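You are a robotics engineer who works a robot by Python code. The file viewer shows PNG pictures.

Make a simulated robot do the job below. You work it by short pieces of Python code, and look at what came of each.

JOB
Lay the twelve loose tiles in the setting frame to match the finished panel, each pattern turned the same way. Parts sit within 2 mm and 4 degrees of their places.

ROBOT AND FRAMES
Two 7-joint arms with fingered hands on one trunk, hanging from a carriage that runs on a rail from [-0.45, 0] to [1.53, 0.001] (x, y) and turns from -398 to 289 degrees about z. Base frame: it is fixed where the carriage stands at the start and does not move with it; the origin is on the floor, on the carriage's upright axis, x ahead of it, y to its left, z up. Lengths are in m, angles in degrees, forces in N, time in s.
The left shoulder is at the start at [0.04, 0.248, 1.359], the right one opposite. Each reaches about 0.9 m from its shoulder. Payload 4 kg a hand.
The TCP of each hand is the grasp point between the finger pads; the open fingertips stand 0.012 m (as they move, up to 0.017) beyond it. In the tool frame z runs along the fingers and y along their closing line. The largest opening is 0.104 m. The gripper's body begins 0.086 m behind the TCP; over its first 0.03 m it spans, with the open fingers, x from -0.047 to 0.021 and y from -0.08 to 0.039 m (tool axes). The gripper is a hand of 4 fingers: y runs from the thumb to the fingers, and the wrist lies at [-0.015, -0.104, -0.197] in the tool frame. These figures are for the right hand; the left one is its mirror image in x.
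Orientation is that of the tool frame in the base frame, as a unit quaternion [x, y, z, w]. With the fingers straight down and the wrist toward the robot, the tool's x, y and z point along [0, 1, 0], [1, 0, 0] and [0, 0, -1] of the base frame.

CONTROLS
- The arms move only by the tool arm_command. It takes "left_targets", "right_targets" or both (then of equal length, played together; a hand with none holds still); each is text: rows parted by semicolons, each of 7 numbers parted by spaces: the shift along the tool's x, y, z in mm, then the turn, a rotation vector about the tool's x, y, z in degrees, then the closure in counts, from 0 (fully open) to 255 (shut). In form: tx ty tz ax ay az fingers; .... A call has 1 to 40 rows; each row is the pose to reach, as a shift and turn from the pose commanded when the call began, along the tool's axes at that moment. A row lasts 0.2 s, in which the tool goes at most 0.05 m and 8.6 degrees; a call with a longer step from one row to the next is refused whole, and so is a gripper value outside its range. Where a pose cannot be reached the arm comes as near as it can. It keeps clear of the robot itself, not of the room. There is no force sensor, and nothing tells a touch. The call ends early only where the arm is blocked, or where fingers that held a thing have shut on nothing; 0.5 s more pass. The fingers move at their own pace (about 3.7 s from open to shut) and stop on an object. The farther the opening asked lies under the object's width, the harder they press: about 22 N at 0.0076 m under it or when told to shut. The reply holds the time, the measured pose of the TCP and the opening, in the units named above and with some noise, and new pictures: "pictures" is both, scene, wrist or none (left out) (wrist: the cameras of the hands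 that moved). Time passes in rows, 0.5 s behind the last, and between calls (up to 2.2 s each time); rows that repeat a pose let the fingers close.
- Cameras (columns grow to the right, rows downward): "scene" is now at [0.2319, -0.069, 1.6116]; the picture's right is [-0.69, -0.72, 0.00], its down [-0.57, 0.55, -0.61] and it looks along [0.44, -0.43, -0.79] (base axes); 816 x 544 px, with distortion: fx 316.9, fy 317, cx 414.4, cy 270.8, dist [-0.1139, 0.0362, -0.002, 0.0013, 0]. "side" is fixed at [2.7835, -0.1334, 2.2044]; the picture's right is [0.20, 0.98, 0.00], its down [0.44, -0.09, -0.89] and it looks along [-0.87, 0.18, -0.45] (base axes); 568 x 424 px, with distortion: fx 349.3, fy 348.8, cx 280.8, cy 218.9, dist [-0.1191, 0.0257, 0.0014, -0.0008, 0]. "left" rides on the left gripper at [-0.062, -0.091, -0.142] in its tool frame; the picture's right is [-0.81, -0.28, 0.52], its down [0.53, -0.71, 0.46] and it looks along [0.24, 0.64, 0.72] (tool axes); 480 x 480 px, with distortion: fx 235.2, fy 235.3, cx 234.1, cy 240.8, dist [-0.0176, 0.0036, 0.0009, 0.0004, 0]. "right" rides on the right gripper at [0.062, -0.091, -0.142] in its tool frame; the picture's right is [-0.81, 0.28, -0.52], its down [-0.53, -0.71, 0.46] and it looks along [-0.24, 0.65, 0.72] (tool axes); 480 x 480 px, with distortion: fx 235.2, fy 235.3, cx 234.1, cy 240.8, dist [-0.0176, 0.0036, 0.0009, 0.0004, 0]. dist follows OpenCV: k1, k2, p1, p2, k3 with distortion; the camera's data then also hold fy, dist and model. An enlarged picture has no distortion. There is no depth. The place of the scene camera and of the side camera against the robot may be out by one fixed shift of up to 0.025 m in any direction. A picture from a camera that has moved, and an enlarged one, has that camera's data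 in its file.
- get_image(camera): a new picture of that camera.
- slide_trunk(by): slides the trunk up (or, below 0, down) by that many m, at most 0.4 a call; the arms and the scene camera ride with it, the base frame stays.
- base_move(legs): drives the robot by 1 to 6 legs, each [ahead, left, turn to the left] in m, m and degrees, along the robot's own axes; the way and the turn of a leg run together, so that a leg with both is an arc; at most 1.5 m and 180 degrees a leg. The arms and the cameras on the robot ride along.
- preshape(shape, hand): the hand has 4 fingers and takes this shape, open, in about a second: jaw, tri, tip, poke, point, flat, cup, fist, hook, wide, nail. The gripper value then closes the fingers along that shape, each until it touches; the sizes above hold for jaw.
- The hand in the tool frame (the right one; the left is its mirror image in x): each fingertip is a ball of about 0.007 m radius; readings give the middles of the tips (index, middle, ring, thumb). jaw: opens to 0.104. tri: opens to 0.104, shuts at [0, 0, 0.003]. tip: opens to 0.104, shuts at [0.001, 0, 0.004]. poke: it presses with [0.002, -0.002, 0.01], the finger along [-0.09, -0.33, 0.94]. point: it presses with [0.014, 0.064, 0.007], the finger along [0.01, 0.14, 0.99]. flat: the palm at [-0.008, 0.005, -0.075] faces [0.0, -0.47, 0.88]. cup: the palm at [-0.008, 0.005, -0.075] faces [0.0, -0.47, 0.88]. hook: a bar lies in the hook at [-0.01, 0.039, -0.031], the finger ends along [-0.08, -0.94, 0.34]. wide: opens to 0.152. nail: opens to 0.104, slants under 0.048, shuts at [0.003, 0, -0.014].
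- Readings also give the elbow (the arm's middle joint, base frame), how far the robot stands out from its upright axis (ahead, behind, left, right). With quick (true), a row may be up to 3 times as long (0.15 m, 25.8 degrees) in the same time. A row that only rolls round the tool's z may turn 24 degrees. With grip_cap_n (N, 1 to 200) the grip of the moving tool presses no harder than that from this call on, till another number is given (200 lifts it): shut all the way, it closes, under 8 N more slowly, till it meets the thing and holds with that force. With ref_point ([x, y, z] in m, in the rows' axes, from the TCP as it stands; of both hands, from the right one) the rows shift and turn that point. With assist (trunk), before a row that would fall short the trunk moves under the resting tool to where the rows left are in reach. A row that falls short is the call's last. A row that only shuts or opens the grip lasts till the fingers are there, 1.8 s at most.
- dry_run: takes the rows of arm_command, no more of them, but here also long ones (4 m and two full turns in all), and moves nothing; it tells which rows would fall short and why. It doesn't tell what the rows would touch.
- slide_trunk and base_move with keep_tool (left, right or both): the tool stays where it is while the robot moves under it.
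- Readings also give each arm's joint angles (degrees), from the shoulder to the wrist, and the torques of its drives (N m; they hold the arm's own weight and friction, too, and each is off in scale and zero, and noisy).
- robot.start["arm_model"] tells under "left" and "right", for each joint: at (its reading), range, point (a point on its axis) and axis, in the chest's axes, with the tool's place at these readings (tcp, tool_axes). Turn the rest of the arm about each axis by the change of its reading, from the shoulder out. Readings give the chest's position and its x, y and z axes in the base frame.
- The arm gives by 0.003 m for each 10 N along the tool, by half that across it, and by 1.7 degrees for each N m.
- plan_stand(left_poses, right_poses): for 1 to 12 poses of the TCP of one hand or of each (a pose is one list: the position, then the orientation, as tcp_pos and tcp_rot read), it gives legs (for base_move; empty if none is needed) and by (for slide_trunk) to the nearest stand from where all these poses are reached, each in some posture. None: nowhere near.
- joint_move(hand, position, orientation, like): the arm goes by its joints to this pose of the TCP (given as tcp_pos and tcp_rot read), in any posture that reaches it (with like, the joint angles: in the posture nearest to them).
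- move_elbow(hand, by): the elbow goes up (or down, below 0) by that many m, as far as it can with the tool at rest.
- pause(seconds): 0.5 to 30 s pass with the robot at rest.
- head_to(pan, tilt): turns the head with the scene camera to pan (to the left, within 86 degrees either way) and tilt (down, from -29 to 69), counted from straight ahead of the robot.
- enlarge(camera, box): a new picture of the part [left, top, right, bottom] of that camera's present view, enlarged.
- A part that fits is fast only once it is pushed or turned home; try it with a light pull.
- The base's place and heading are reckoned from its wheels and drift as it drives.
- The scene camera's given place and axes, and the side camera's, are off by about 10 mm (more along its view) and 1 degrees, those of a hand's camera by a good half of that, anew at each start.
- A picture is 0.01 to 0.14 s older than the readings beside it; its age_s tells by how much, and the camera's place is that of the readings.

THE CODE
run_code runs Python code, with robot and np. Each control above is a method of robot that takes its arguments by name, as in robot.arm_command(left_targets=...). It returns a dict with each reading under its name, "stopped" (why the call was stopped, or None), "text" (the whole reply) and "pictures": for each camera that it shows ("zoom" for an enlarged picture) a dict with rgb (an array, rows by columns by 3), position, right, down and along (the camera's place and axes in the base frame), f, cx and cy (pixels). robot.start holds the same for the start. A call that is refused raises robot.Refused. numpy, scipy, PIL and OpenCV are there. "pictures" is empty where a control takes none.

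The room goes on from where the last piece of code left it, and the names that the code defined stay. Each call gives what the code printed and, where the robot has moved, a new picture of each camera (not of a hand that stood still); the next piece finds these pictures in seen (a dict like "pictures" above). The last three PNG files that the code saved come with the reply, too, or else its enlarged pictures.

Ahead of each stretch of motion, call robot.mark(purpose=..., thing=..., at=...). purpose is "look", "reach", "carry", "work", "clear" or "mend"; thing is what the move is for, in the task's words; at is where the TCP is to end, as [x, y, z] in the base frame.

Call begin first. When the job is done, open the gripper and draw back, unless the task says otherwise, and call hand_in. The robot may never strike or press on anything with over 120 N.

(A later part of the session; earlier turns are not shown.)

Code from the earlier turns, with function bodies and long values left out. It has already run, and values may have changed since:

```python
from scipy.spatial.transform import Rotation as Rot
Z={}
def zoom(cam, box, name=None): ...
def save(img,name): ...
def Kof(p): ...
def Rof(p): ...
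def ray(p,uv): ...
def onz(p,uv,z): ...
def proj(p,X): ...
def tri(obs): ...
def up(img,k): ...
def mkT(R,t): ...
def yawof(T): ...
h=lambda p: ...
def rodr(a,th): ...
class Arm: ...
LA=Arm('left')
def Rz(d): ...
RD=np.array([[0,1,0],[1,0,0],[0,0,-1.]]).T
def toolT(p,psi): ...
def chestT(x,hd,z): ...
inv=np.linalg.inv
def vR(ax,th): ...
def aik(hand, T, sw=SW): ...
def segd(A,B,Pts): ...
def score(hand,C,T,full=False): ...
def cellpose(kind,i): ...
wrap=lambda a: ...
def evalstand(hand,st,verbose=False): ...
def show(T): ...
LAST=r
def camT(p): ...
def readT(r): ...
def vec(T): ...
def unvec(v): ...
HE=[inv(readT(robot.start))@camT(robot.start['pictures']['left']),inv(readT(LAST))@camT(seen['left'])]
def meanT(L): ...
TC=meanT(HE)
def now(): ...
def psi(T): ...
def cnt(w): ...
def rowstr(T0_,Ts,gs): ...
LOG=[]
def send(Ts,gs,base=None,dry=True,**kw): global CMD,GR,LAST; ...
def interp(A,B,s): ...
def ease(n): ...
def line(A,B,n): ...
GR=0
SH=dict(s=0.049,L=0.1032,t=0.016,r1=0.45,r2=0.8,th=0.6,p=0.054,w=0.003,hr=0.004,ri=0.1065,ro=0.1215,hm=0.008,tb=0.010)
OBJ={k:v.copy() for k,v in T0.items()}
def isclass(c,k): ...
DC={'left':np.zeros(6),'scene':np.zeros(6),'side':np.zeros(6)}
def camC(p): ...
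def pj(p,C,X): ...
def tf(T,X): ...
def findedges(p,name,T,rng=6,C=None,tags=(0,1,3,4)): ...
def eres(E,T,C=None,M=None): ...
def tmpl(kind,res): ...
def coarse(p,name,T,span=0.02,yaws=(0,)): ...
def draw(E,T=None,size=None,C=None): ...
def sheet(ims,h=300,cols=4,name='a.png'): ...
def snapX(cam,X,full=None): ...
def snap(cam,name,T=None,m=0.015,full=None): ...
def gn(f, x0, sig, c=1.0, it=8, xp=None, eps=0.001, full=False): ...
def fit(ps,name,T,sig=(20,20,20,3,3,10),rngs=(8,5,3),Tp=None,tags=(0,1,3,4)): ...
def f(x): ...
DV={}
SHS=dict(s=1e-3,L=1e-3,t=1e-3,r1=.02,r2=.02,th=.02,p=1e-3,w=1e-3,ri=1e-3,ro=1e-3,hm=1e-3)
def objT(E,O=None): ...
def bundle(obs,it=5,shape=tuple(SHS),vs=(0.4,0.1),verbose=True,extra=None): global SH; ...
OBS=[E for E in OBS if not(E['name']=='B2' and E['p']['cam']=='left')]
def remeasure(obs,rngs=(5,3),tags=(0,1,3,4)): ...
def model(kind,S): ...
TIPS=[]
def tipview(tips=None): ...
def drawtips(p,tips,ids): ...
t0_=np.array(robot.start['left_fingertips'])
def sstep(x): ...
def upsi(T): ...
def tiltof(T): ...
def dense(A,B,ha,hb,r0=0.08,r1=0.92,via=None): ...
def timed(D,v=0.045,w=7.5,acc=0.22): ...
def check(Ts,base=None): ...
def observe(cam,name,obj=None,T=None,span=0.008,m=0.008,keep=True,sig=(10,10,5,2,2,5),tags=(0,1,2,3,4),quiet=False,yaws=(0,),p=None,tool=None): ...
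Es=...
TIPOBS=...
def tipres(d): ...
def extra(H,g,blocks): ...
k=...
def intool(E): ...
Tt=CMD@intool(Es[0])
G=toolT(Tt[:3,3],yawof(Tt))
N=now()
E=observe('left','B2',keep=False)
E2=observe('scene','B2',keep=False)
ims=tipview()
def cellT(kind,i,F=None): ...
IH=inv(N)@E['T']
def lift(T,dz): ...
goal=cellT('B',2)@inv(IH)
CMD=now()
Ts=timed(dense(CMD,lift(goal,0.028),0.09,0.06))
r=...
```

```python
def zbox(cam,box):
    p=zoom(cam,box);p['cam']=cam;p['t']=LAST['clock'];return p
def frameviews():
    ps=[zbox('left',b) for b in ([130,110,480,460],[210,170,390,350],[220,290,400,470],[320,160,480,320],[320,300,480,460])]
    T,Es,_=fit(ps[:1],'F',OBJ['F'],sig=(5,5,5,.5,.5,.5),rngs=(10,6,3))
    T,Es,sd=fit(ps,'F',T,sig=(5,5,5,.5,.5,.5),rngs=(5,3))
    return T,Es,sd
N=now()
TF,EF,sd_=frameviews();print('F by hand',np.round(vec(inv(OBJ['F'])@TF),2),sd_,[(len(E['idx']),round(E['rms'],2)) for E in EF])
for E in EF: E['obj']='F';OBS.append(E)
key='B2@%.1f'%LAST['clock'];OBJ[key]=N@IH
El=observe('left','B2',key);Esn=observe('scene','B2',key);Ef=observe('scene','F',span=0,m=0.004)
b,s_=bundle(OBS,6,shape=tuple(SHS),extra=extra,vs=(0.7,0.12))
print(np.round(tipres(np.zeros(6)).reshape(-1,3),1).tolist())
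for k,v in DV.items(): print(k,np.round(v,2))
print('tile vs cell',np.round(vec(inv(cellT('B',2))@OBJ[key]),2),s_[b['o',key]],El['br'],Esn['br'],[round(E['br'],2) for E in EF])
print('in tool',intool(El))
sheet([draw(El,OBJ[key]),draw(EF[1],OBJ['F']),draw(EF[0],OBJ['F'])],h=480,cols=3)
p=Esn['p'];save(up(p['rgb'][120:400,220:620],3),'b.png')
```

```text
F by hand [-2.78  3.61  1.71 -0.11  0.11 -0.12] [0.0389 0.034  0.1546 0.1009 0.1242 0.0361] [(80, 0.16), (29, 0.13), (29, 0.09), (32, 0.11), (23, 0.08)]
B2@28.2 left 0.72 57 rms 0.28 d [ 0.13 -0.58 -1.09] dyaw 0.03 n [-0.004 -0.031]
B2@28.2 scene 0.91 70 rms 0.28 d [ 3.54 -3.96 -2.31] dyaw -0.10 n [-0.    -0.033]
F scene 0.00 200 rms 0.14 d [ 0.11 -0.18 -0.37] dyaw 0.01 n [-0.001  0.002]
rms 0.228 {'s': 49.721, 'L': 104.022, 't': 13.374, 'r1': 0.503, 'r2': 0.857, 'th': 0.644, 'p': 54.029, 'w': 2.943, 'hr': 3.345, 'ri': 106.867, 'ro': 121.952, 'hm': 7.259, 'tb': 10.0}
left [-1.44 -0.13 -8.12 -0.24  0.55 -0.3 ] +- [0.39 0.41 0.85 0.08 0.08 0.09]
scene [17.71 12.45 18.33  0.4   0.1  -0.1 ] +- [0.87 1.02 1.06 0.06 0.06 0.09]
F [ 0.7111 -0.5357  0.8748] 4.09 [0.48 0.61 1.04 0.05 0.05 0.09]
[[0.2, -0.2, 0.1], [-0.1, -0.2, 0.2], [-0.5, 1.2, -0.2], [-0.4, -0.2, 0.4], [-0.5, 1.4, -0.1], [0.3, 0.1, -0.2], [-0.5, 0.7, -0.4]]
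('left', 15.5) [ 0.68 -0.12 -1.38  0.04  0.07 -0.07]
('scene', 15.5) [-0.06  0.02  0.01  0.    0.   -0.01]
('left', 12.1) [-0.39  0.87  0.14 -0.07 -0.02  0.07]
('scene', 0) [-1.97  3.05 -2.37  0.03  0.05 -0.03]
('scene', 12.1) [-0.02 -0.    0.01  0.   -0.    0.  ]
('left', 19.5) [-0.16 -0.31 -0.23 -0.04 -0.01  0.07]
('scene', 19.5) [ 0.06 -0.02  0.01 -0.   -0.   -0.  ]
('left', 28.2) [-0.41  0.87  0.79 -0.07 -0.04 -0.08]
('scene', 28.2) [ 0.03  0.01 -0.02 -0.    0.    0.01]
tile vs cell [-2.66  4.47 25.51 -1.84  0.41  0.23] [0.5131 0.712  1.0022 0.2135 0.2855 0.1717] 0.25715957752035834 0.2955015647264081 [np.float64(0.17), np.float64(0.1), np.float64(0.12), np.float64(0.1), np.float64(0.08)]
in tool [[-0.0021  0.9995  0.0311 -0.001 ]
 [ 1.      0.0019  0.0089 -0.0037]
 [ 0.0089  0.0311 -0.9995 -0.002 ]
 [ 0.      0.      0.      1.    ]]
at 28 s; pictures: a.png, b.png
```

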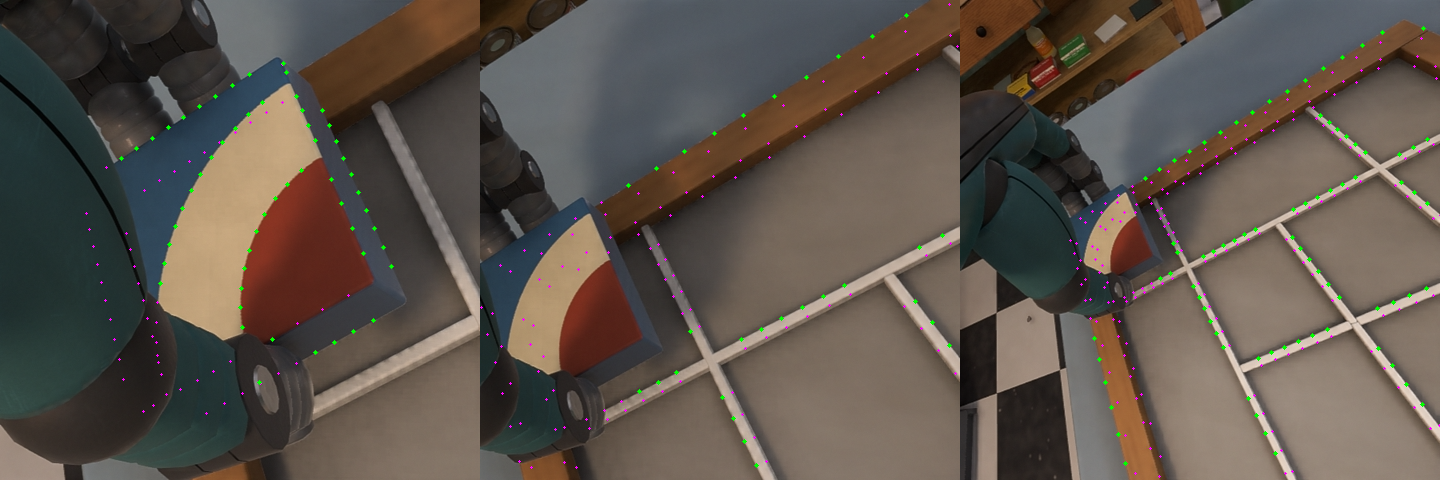

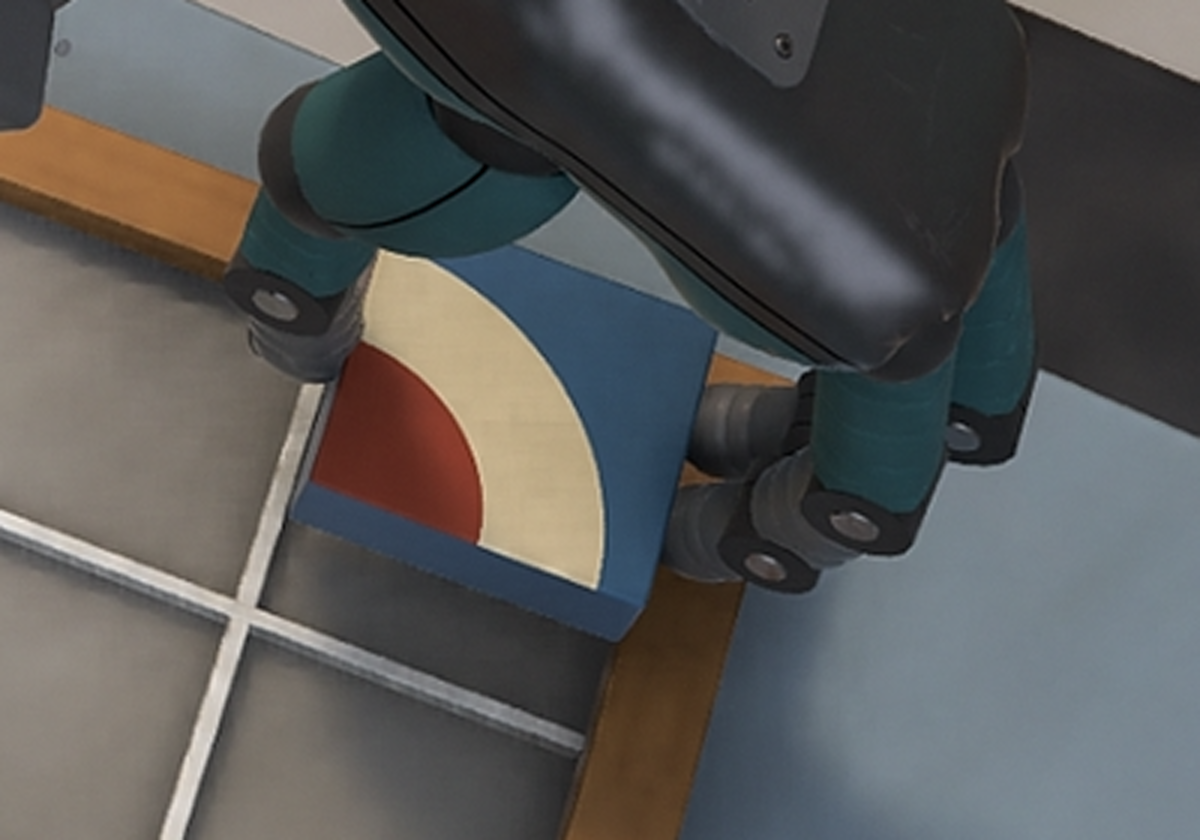

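```python
def isclass(c,k):
    r,g,b=c[...,0]+1,c[...,1]+1,c[...,2]+1
    T=[(r>110)&(g>0.72*r)&(b>0.45*r)&(b<0.97*r),(g<0.58*r)&(b<0.55*r)&(r>50)&(b>0.55*g),(b>1.22*r)&(b>1.08*g)&(b>40),(np.maximum(np.maximum(r,g),b)<115)&(r>0.7*b)&(b>0.6*r),
       (r>80)&(b>0.72*r)&(b<1.15*r),(g>0.45*r)&(g<0.8*r)&(b<0.55*r)&(r>45),(b>0.65*r)&(b<1.15*r)&(r>30)]
    o=k<0
    for i,t in enumerate(T): o=o|((k==i)&t)
    return o
PLACED={}
def frameviews():
    ps=[zbox('left',b) for b in ([0,0,480,480],[150,150,410,410],[200,290,390,480],[290,130,480,320],[290,290,480,480],[60,290,250,480],[170,80,360,270])]
    T,Es,_=fit(ps[:1],'F',OBJ['F'],sig=(3,3,3,.3,.3,.3),rngs=(5,3,2))
    T,Es,sd=fit(ps[1:],'F',T,sig=(3,3,3,.3,.3,.3),rngs=(5,3,2),Tp=OBJ['F'])
    return T,Es,sd
def relm(name,cell,show=True,keep=True,span=0.006,scene=True,IH0=None):
    # pose of the tile against the frame by both cameras; returns the tool's pose by vision, too
    global IH,NV,TT
    N=now();TF,EF,sdF=frameviews()
    W=OBJ['F']@inv(TF);NV=W@N
    p0=EF[0]['p'];dv=vec(inv(camC(p0))@W@camC(p0))
    T=NV@(IH if IH0 is None else IH0)
    pl=snap('left',name,inv(W)@T,0.006);pl['dv']=dv
    El=observe('left',name,T=T,p=pl,keep=False,quiet=True,span=span,sig=(5,5,5,4,4,4));ps=[pl];Tl=El['T']
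    if scene:
        pf=snap('scene','F',m=0.002);TFs,EFs,_=fit([pf],'F',OBJ['F'],sig=(1,1,.2,.02,.02,.05),rngs=(4,2,2))
        Ws=OBJ['F']@inv(TFs);pq=snap('scene',name,T,0.004);pq['dv']=vec(inv(camC(pf))@Ws@camC(pf));ps.append(pq)
    TT,Es,sd=fit(ps,name,Tl,sig=(5,5,5,4,4,4),rngs=(5,3,2),tags=(0,1,2))
    IH=inv(NV)@TT
    print('frame pts',sum(len(E['idx']) for E in EF),'vision-reading',np.round(vec(inv(N)@NV),2),'sd',np.round(sdF,2),*(['scene',np.round(vec(inv(OBJ['F'])@TFs)[:2],2),len(EFs[0]['idx'])] if scene else []))
    print('hand only ',np.round(vec(inv(cell)@Tl),2));print('tile-cell ',np.round(vec(inv(cell)@TT),2),'sd',np.round(sd,2),[(len(E['idx']),round(E['rms'],2)) for E in Es])
    print('in tool',np.round(IH[:3,3]*1e3,2),'normal',np.round(np.degrees(IH[:2,2]),2),'yaw',np.round((yawof(TT)-psi(NV)+45)%90-45,2),' off in tool axes',np.round(NV[:3,:3].T@(TT[:3,3]-cell[:3,3])*1e3,2))
    if keep:
        key='%s@%.1f'%(name,LAST['clock']);OBJ[key]=TT.copy()
        for E in Es: E['obj']=key;OBS.append(E)
        for E in EF+(EFs if scene else []): E['obj']='F';OBS.append(E)
    if show:
        ims=[draw(Es[0]),draw(EF[0],TF)]
        if scene:
            c=np.clip(pj(pq,camC(pq),TT[:3,3])[0].astype(int),[150,120],[666,424]);ims.append(pq['rgb'][c[1]-120:c[1]+120,c[0]-150:c[0]+150])
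        sheet(ims,h=440,cols=3)
    for E in Es+EF+(EFs if scene else []): E['p'].pop('f32',None)
    return TT
cell=cellT('B',2)
OBJ['F'][:3,:3]=OBJ['F'][:3,:3]
relm('B2',cell,keep=False,show=False)
goal=lift(cell,0.0095)@inv(IH)
Ts=timed(dense(NV,goal,0,0.006,0,0.7),v=0.010,acc=0.5);print(len(Ts))
r=send(Ts+[goal],255,base=NV,grip_cap_n=3)
relm('B2',cell);
```

```text
frame pts 178 vision-reading [ 1.18 -0.13  0.93  0.06 -0.04 -0.1 ] sd [0.04 0.04 0.16 0.09 0.11 0.04] scene [ 0.1  -0.08] 186
hand only  [-2.59  4.48 25.32 -1.87  0.38  0.23]
tile-cell  [-2.58  4.52 25.32 -1.83  0.34  0.22] sd [0.12 0.09 0.19 0.27 0.32 0.19] [(55, 0.3), (69, 0.34)]
in tool [-0.92 -3.65 -1.91] normal [1.74 0.4 ] yaw -0.12  off in tool axes [  4.49  -2.53 -25.33]
4
t 29.4 stopped None pos [ 0.6332 -0.624   0.8963] psi -175.56 err(tool) [ 0.38 -0.81 -0.54 -0.22  0.27 -0.25] w 0.0441
  q [51.5, 19.9, -74.7, 45.3, 97.1, -39.0, -61.1] elbow [0.9538, -0.3878, 1.2495] chest [0.7463, 0.0006, 1.4392]
  tips [[-7.8, 26.7, 4.2], [8.9, 26.9, 4.8], [25.4, -6.3, -62.5], [0.7, -34.1, 2.8]]
frame pts 161 vision-reading [-0.09  0.2   0.3   0.12  0.01  0.04] sd [0.04 0.04 0.14 0.08 0.1  0.04] scene [-0.04 -0.02] 182
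hand only  [-1.34 -0.23 10.27  2.97  0.46  0.26]
tile-cell  [-0.89  0.07  9.62  3.43  0.29  0.29] sd [0.13 0.09 0.21 0.37 0.32 0.22] [(49, 0.43), (65, 0.32)]
in tool [-1.13 -3.93 -1.82] normal [-1.41  0.79] yaw -0.02  off in tool axes [ 0.41 -0.81 -9.62]
at 29 s; pictures: scene, left, side, a.png
```

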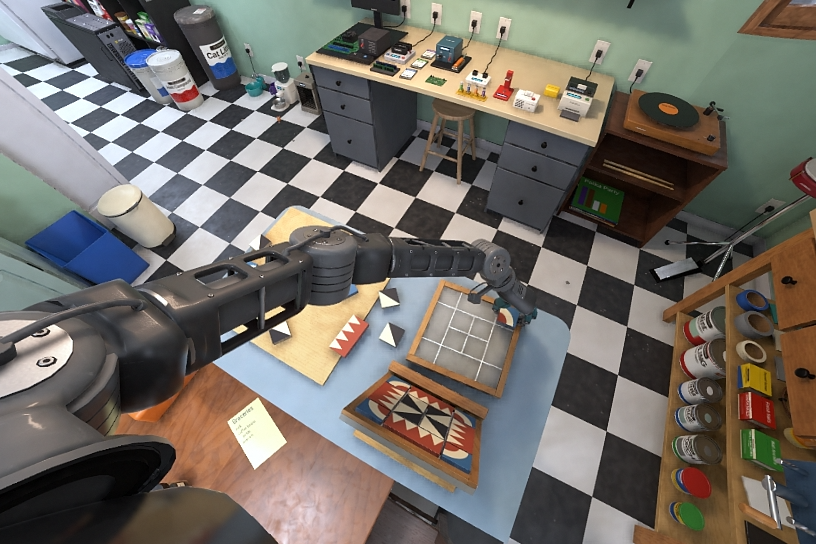

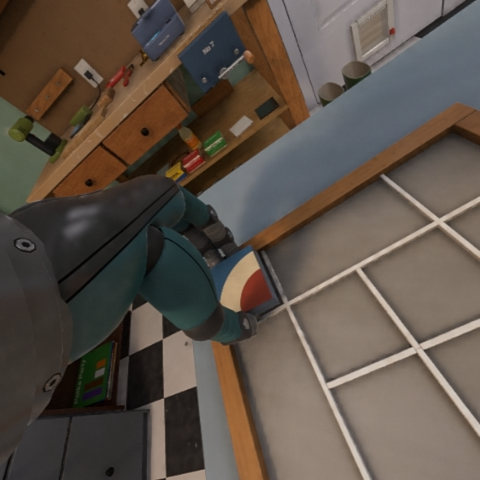

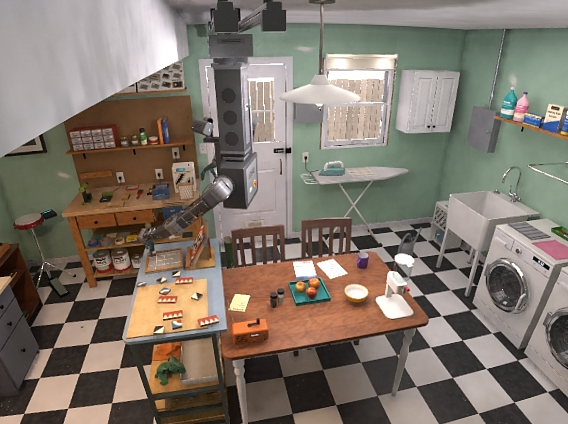

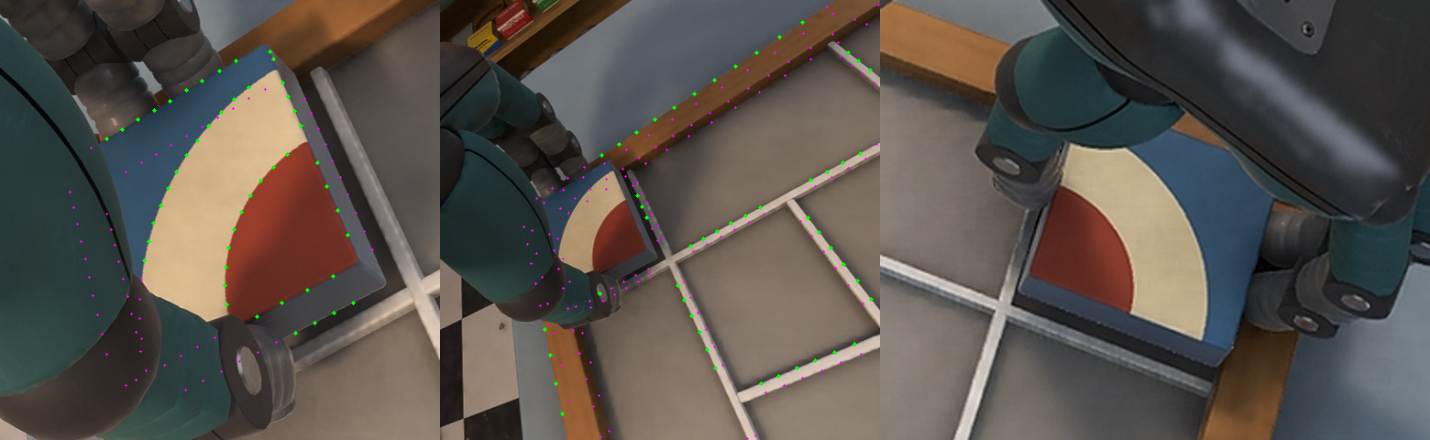

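```python
goal=cell@unvec([-0.1,0,6.3,0,-2.0,0])@inv(IH)
r=send(line(NV,goal,2)+[goal],255,base=NV)
relm('B2',cell,span=0.002);
```

```text
t 30.3 stopped None pos [ 0.6308 -0.6235  0.8929] psi -176.02 err(tool) [-0.43  1.3  -0.02  0.18 -0.19  0.17] w 0.0444
  q [51.0, 16.6, -70.2, 37.7, 102.7, -43.5, -69.4] elbow [0.9328, -0.3865, 1.2476] chest [0.7464, 0.0005, 1.4392]
  tips [[-7.8, 26.7, 4.2], [9.0, 26.7, 3.3], [25.3, -5.9, -61.5], [0.7, -34.1, 2.8]]
frame pts 156 vision-reading [ 0.56 -0.66 -0.58 -0.01 -0.08 -0.  ] sd [0.04 0.04 0.14 0.08 0.1  0.04] scene [-0.06 -0.  ] 175
hand only  [-0.42 -0.43  7.44  1.83 -1.73 -0.07]
tile-cell  [-0.02 -0.24  6.91  2.23 -1.76 -0.01] sd [0.11 0.08 0.19 0.35 0.33 0.2 ] [(50, 0.42), (71, 0.26)]
in tool [-1.54 -4.46 -1.8 ] normal [-3.9   0.86] yaw 0.06  off in tool axes [-0.44  0.3  -6.89]
at 30 s; pictures: scene, left, side, a.png
```

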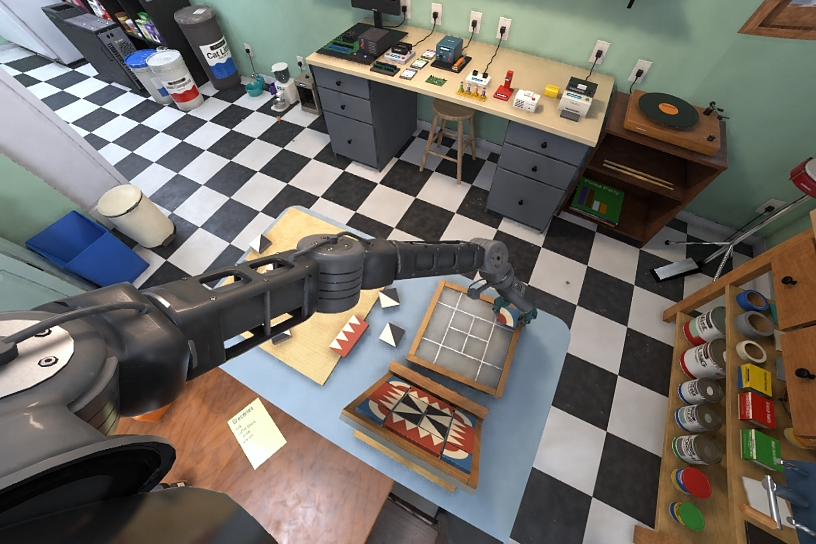

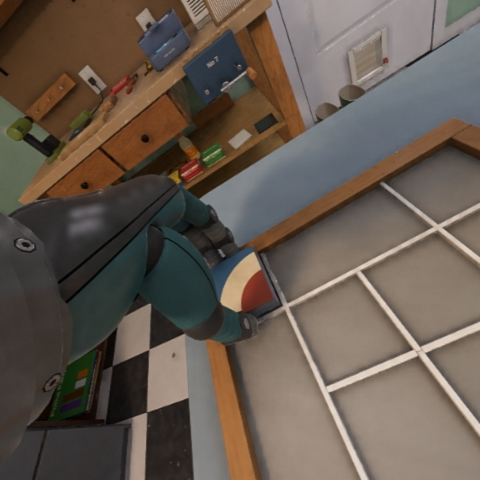

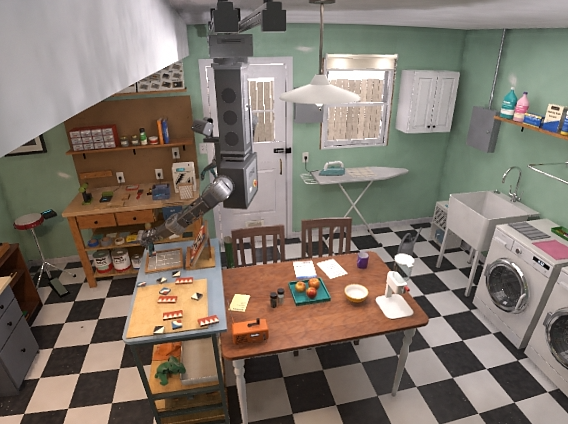

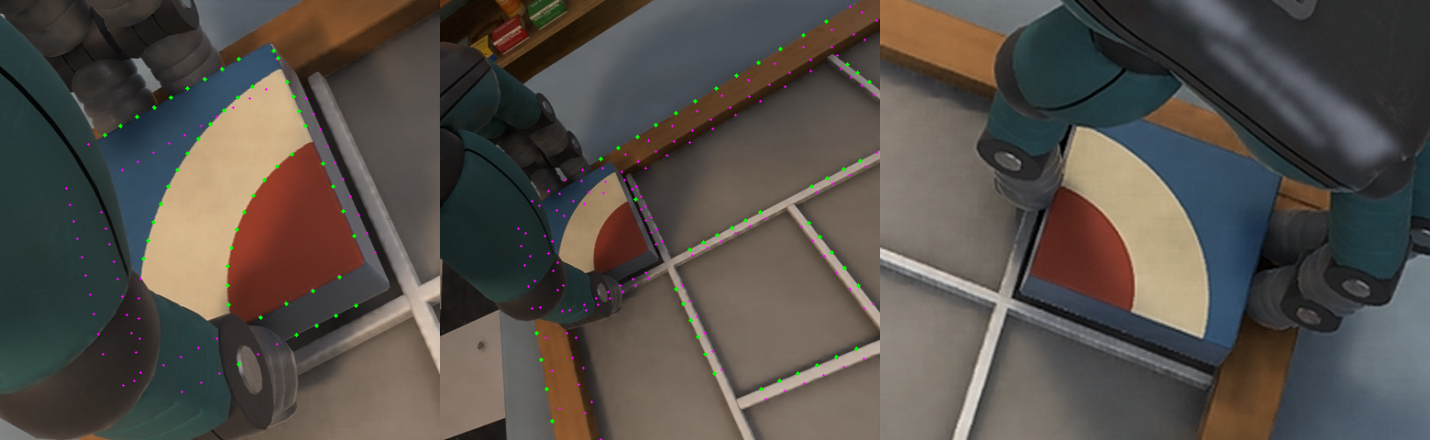

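```python
robot.mark(purpose='clear',thing='blue corner tile',at=[float(x) for x in lift(NV,0.025)[:3,3]])
OPEN=cnt(0.066)
REL=[('B2',vec(inv(cell)@TT),IH.copy())]
r=send([NV,lift(NV,0.004),lift(NV,0.014),lift(NV,0.025)],OPEN,base=NV)
relm('B2',cell,IH0=inv(now())@cell);
```

```text
t 32.2 stopped None pos [ 0.6307 -0.624   0.9168] psi -175.97 err(tool) [ 0.03  0.76  1.61  0.01  0.24 -0.05] w 0.0687
  q [53.2, 21.1, -74.7, 45.8, 102.8, -42.4, -62.8] elbow [0.9561, -0.3987, 1.2578] chest [0.7463, 0.0005, 1.4388]
  tips [[-7.7, 39.3, 4.2], [8.7, 40.5, 3.5], [24.9, -7.7, -56.3], [-0.3, -40.9, 3.0]]
frame pts 193 vision-reading [ 0.05 -0.42 -0.2   0.11 -0.04  0.02] sd [0.04 0.04 0.16 0.08 0.1  0.04] scene [0.09 0.08] 186
hand only  [-0.28 -0.1  -0.06 -0.08  0.31  0.31]
tile-cell  [-0.38 -0.11  0.09 -0.08  0.36  0.32] sd [0.11 0.09 0.21 0.29 0.3  0.17] [(52, 0.31), (75, 0.55)]
in tool [-0.67 -6.53 28.55] normal [-1.4   2.87] yaw 0.4  off in tool axes [-0.11 -0.37 -0.1 ]
at 32 s; pictures: scene, left, side, a.png
```

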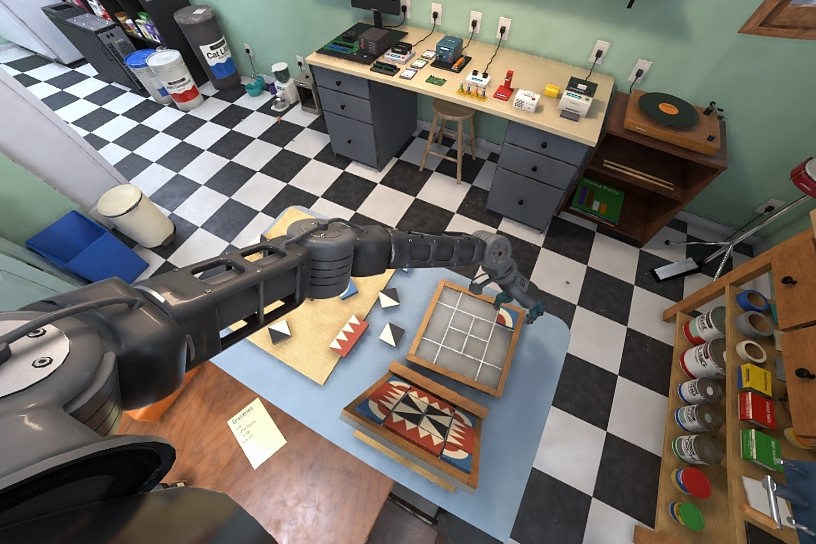

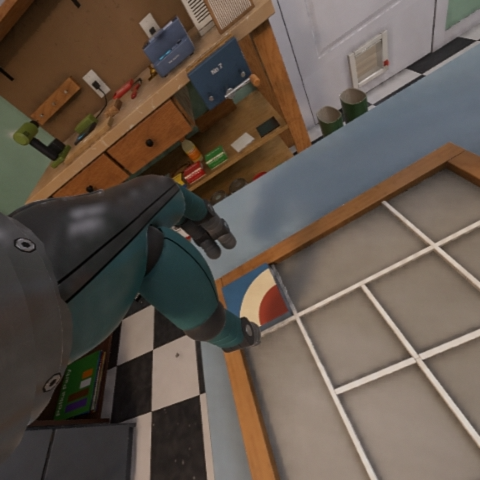

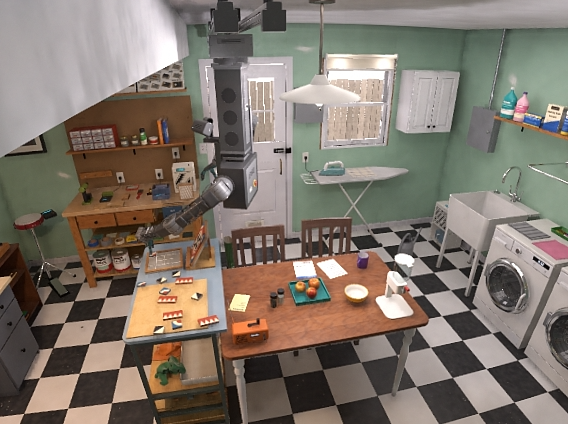

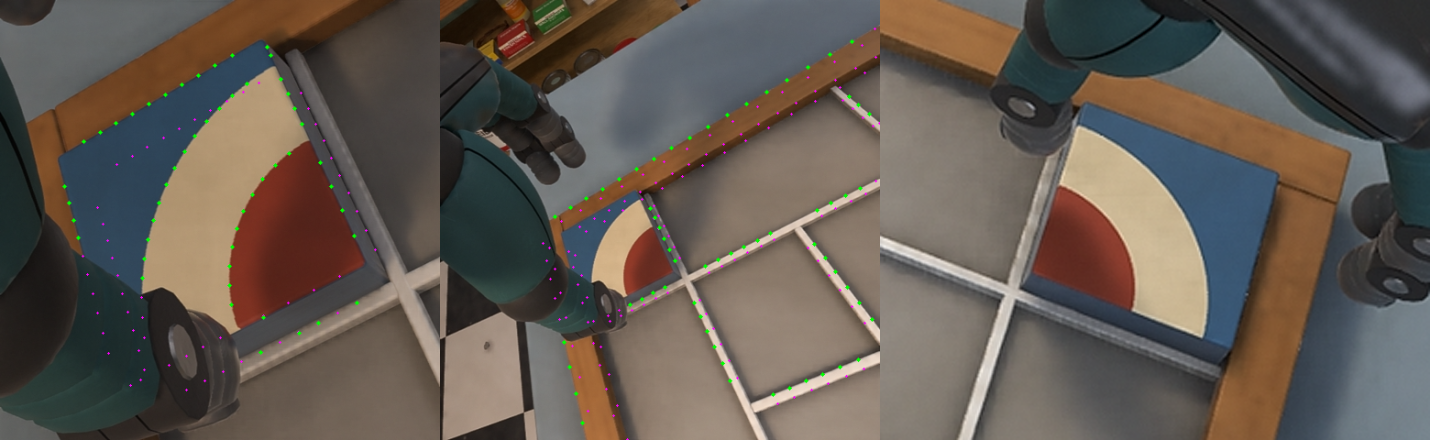

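```python
PLACED['B2']=('B',2)
b,s_=bundle(OBS,4,shape=tuple(SHS),extra=extra,vs=(0.6,0.1))
for E in OBS: E['p'].pop('f32',None)
def IHdes(g,z=0.4,y=-2.0,x=0.2): return mkT(RD.T@Rz(-g),np.array([x,y,z])/1e3)
NAMES={'B':'blue corner tile','R':'red border tile','K':'black and cream centre tile'}
def reach(name,g,ha=0.06,hb=0.06,op=None,via=None,h=0.028,r0=0.05,r1=0.92):
    global CMD
    G=OBJ[name]@inv(IHdes(g));pre=G@unvec([0,0,-h*1e3,0,0,0])
    robot.mark(purpose='reach',thing=NAMES[name[0]],at=[float(x) for x in G[:3,3]])
    CMD=now();Ts=timed(dense(CMD,pre,ha,hb,r0,r1,via=via));print('rows',len(Ts),'psi',upsi(CMD),upsi(pre))
    assert check(Ts)
    r=send(Ts,OPEN if op is None else cnt(op));assert r['stopped'] is None
def look(name,g,show=True):
    global NP,TP
    NP=now();E=observe('left',name,keep=True,span=0.006,sig=(5,5,5,2,2,3))
    TP,Es,sd=fit([E['p']],name,E['T'],sig=(.8,.8,.8,.4,.4,1),rngs=(3,2),Tp=OBJ[name],tags=(0,1,2))
    print('vs map',np.round(vec(inv(OBJ[name])@TP),2),'sd',np.round(sd,2),len(Es[0]['idx']),round(Es[0]['rms'],2))
    if show: sheet([draw(Es[0])],h=400)
    return len(Es[0]['idx'])>=28 and Es[0]['rms']<0.7 and np.linalg.norm(vec(inv(OBJ[name])@TP)[:3])<4
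reach('B4',90)
print(look('B4',90))
```

```text
rms 0.229 {'s': 49.722, 'L': 104.015, 't': 13.368, 'r1': 0.505, 'r2': 0.858, 'th': 0.644, 'p': 54.022, 'w': 2.924, 'hr': 3.409, 'ri': 106.888, 'ro': 121.918, 'hm': 7.368, 'tb': 10.0}
left [-1.57 -0.13 -8.49 -0.25  0.58 -0.29] +- [0.33 0.35 0.6  0.06 0.06 0.07]
scene [17.73 12.32 18.23  0.39  0.1  -0.09] +- [0.72 0.9  0.87 0.06 0.05 0.07]
F [ 0.7111 -0.5355  0.8749] 4.07 [0.34 0.36 0.74 0.04 0.04 0.07]
rows 17 psi -175.96923326127953 -90.33395109109985
t 36.0 stopped None pos [ 0.9525 -0.6556  0.9074] psi -90.46 err(tool) [ 1.24  0.    1.78  0.05 -0.13  0.14] w 0.0687
  q [44.2, 55.1, -80.3, 83.9, 19.0, -55.9, 74.6] elbow [1.1437, -0.3517, 1.2914] chest [0.7465, -0.0001, 1.4381]
  tips [[-7.7, 39.3, 4.2], [8.7, 40.5, 3.5], [24.9, -7.7, -56.3], [-0.3, -40.9, 3.0]]
B4 left 0.89 64 rms 0.24 d [ 1.3   0.06 -2.67] dyaw 0.04 n [-0.253  0.008]
vs map [-0.33 -0.46 -2.09 -0.16 -0.04  0.01] sd [0.13 0.18 0.37 0.26 0.27 0.14] 62 0.3
True
at 36 s; pictures: scene, left, side, a.png
```

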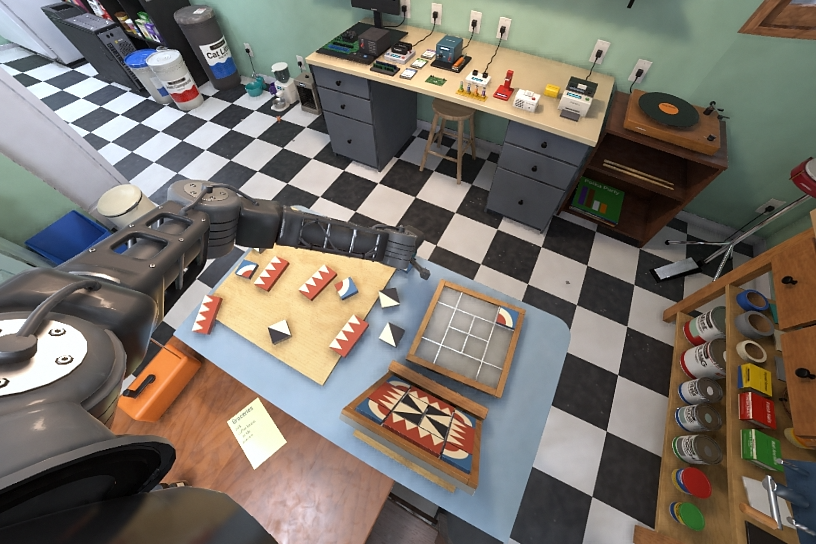

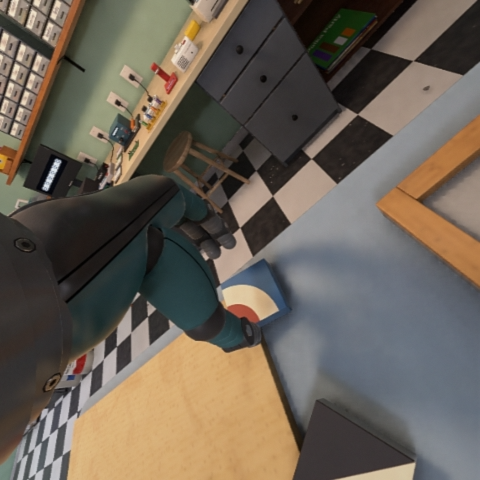

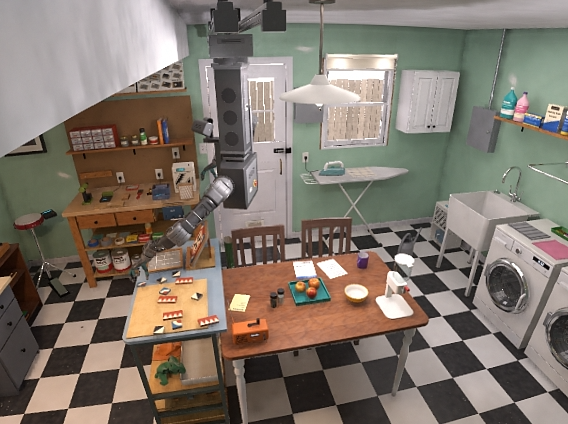

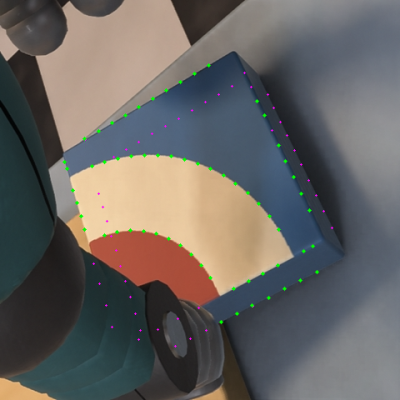

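```python
def look(name,g,show=True,keep=True):
    global NP,TP
    NP=now();E=observe('left',name,keep=keep,span=0.006,sig=(5,5,5,2,2,3))
    TP,Es,sd=fit([E['p']],name,E['T'],sig=(1.5,1.5,1.5,.3,.3,1),rngs=(3,2),Tp=OBJ[name],tags=(0,1,2))
    print('vs map',np.round(vec(inv(OBJ[name])@TP),2),'sd',np.round(sd,2),len(Es[0]['idx']),round(Es[0]['rms'],2))
    if show: sheet([draw(Es[0])],h=400)
    return len(Es[0]['idx'])>=28 and Es[0]['rms']<0.7 and np.linalg.norm(vec(inv(OBJ[name])@TP)[:3])<5
def inhand(name):
    global IH
    N=now();E=observe('left',name,T=N@IH,keep=False,quiet=True,span=0.005,sig=(5,5,5,4,4,4));IH=inv(N)@E['T']
    print('in tool',np.round(IH[:3,3]*1e3,2),'normal',np.round(np.degrees(IH[:2,2]),2),'yaw',np.round((yawof(E['T'])-psi(N)+45)%90-45,2),len(E['idx']),round(E['rms'],2))
    return E
CAP=8
def grasp(name,g,**kw):
    global IH
    IH=IHdes(g,**kw);G=TP@inv(IH)
    Ts=line(NP,G,4)
    r=send(Ts+[G,G,G],[GR]*5+[255,255],base=NP,grip_cap_n=CAP)
    E=inhand(name);save(draw(E),'g.png')
    assert r['stopped'] is None and 0.039<r['left_grip_width']<0.053 and IH[2,3]<0.003
def carry(name,i,ha=0.08,hb=0.06,h=0.02,via=None,r0=0.08,r1=0.92):
    global CMD,cell
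    cell=cellT(name[0],i);goal=cell@inv(IH)
    robot.mark(purpose='carry',thing=NAMES[name[0]],at=[float(x) for x in goal[:3,3]])
    CMD=now();Ts=timed(dense(CMD,lift(goal,h),ha,hb,r0,r1,via=via));print('rows',len(Ts),'psi',upsi(CMD),upsi(goal))
    assert check(Ts)
    r=send(Ts,255);assert r['stopped'] is None
assert look('B4',90,False,False)
grasp('B4',90)
carry('B4',1)
relm('B4',cell);
```

```text
B4 left 0.89 63 rms 0.23 d [ 1.29  0.06 -2.66] dyaw 0.04 n [-0.253  0.007]
vs map [-0.46 -0.27 -2.5   0.01  0.04  0.02] sd [0.13 0.18 0.36 0.23 0.23 0.14] 63 0.26
t 39.5 stopped None pos [ 0.9572 -0.6566  0.8807] psi -90.47 err(tool) [-1.31  1.2  -1.69  0.15 -0.26  0.2 ] w 0.0431
  q [42.3, 52.7, -80.4, 79.0, 16.9, -52.7, 75.8] elbow [1.1356, -0.3546, 1.2793] chest [0.7465, -0.0001, 1.4381]
  tips [[-8.5, 27.2, 4.3], [7.5, 25.7, 3.9], [25.9, -7.2, -62.6], [-0.7, -32.7, 2.9]]
in tool [ 0.84 -3.21  1.22] normal [0.75 0.18] yaw -0.28 53 0.32
rows 17 psi -90.4741440687744 -175.67445439816288
t 43.3 stopped None pos [ 0.6197 -0.4589  0.9071] psi -175.37 err(tool) [-0.88  1.26  2.3   0.11  0.24 -0.31] w 0.0433
  q [58.6, 33.8, -101.6, 87.4, 61.6, -24.7, -1.1] elbow [1.0245, -0.4077, 1.2825] chest [0.7465, -0.0, 1.4385]
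  tips [[-8.2, 26.0, 4.4], [8.8, 27.0, 4.4], [25.0, -4.1, -66.1], [0.3, -34.3, 2.8]]
frame pts 145 vision-reading [-0.28 -0.61 -0.04  0.13 -0.06  0.08] sd [0.06 0.14 0.22 0.08 0.13 0.05] scene [0.16 0.11] 92
hand only  [ 0.83 -0.37 18.74 -0.52  0.9  -0.26]
tile-cell  [ 0.73 -0.23 18.49 -0.38  0.87 -0.31] sd [0.12 0.18 0.35 0.38 0.37 0.17] [(52, 0.33), (40, 0.4)]
in tool [ 1.26 -4.08  0.48] normal [0.05 0.32] yaw -0.79  off in tool axes [ -0.43  -0.25 -18.5 ]
at 43 s; pictures: scene, left, side, g.png, a.png
```

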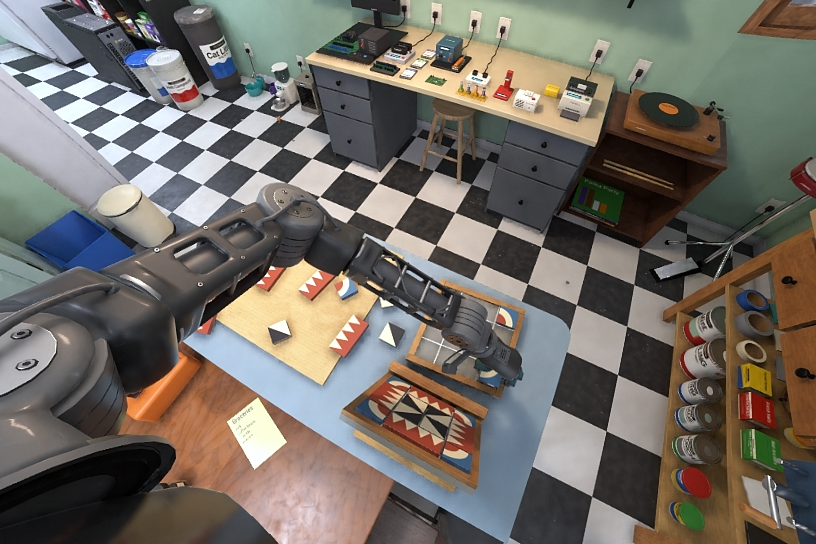

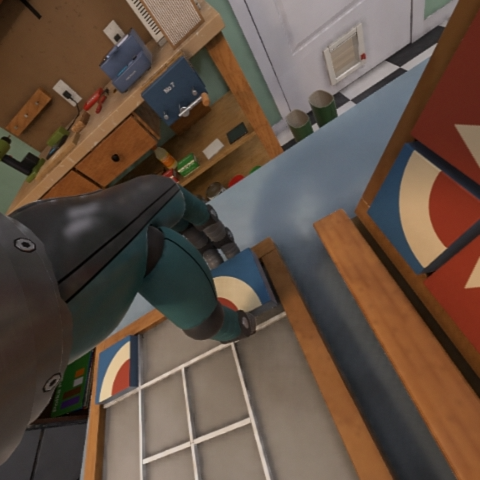

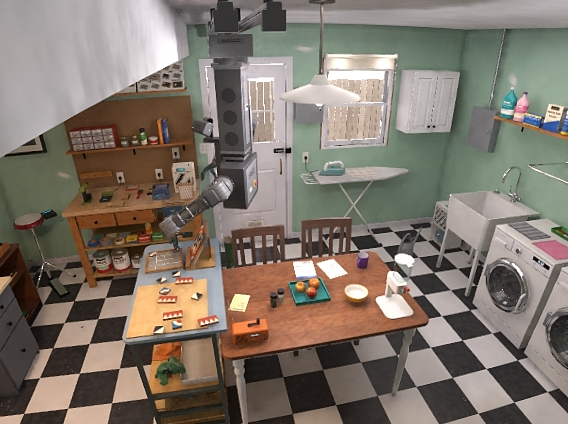

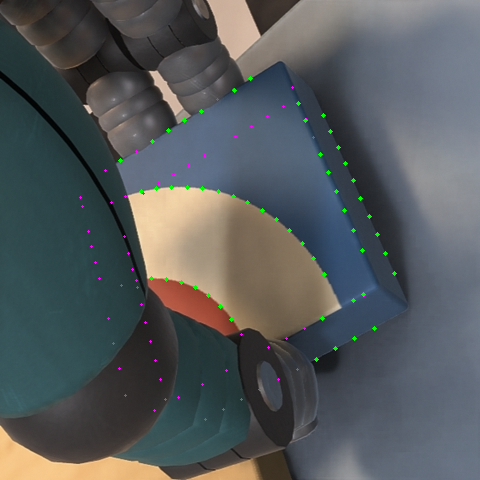

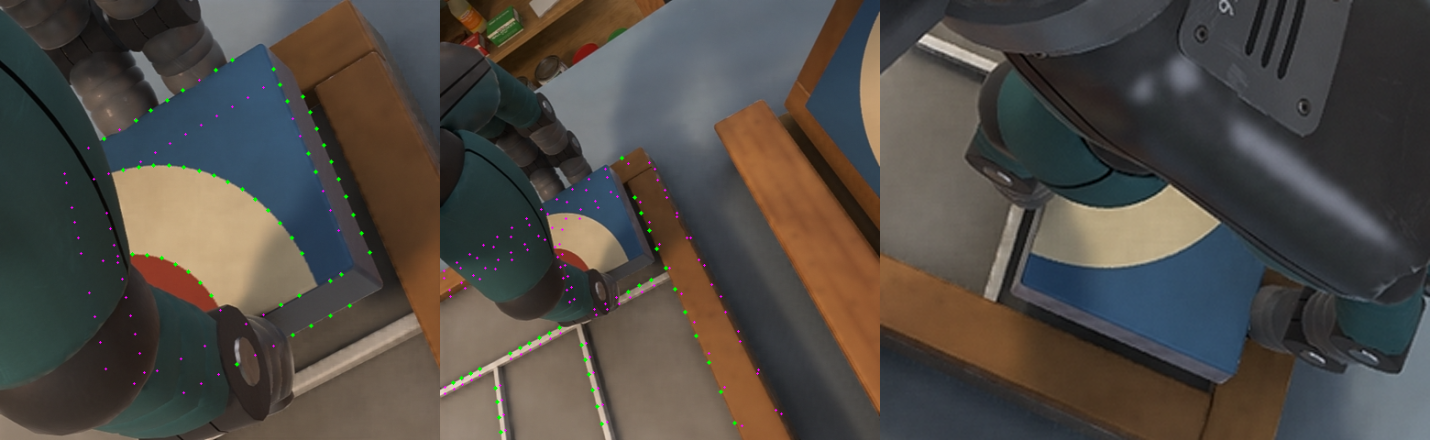

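```python
def target(z,tilt=0,dx=0,dy=0):
    # tile pose z mm over its seat, thumb side lower by tilt; dx, dy along the tool's x, y
    ey=NV[:3,1]-(NV[:3,1]@cell[:3,2])*cell[:3,2];loc=np.round(cell[:3,:3].T@ey);ey=cell[:3,:3]@loc;ex=np.cross(ey,-cell[:3,2])
    R=Rot.from_rotvec(ex*np.radians(tilt)).as_matrix();mid=cell[:3,3]-cell[:3,2]*SH['t']*0.8
    return mkT(R@cell[:3,:3],mid+R@(cell[:3,3]-mid)+cell[:3,2]*z/1e3+(ex*dx+ey*dy)/1e3)
def zrim(tilt,top=None,gap=0.3):
    top=SH['hm']*1e3 if top is None else top
    return top-(IH[2,3]*1e3+SH['t']*1e3-11.3)+gap-30*np.sin(np.radians(tilt))
def lower(z,tilt=0,dx=0,dy=0,n=3,**kw):
    global TG
    TG=target(z,tilt,dx,dy);goal=TG@inv(IH);print('aim',np.round(vec(inv(cell)@TG),2))
    d=goal[2,3]-NV[2,3];Ts=[]
    for s in ease(n):
        T=interp(NV,goal,min(1,s*2.5));T[2,3]=NV[2,3]+d*s;Ts.append(T)
    r=send(Ts+[goal],255,base=NV,**kw);assert r['stopped'] is None
def margin(name):
    # worst overlap (mm) of the tile's bottom corners beyond their seated places
    h=SH['s']/2;g=SH['L']/2 if name[0]=='R' else h
    c=np.array([[a*g,b*h,-SH['t']*0.8] for a in(-1,1) for b in(-1,1)]);m=np.abs(tf(inv(cell)@TT,c)-c)[:,:2].max(0)*1e3
    print('corner offsets',np.round(m,2));return m.max()
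def release(name,op=None,h=0.022):
    robot.mark(purpose='clear',thing=NAMES[name[0]],at=[float(x) for x in lift(NV,h)[:3,3]])
    T1=TT.copy();R1=NV[:3,:3].copy()
    r=send([NV,lift(NV,h*.2),lift(NV,h*.65),lift(NV,h)],OPEN if op is None else cnt(op),base=NV)
    relm(name,cell,IH0=inv(now())@cell,scene=SCN)
    m=np.array([0,0,-SH['t']*0.6]);d=R1.T@(tf(TT,m)-tf(T1,m))*1e3;print('release shift (tool axes)',np.round(d,2));REL.append((name,d))
SCN=True
lower(zrim(2),2)
relm('B4',cell,span=0.002);margin('B4')
```

```text
aim [ 0.    0.37  4.07 -2.    0.   -0.  ]
t 44.3 stopped None pos [ 0.6194 -0.4617  0.8946] psi -174.98 err(tool) [ 2.28  0.53 -1.99 -0.3   0.15 -0.15] w 0.0438
  q [58.3, 31.9, -102.1, 84.2, 64.3, -25.0, -2.8] elbow [1.0122, -0.4057, 1.2811] chest [0.7466, -0.0001, 1.4386]
  tips [[-8.3, 26.6, 3.7], [8.9, 25.8, 3.3], [25.0, -4.1, -66.1], [0.3, -34.3, 2.8]]
frame pts 144 vision-reading [-1.31 -0.42 -0.19  0.18 -0.06  0.04] sd [0.04 0.13 0.2  0.07 0.13 0.05] scene [ 0.07 -0.08] 94
hand only  [-0.52  0.    6.24 -1.45 -0.29  0.49]
tile-cell  [-0.67  0.19  5.85 -1.13 -0.65  0.5 ] sd [0.1  0.15 0.32 0.34 0.36 0.16] [(52, 0.31), (41, 0.27)]
in tool [ 0.97 -4.42  0.88] normal [ 0.81 -0.42] yaw -0.4  off in tool axes [ 0.69  0.05 -5.85]
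corner offsets [0.77 0.24]
at 44 s; pictures: scene, left, side, a.png
```

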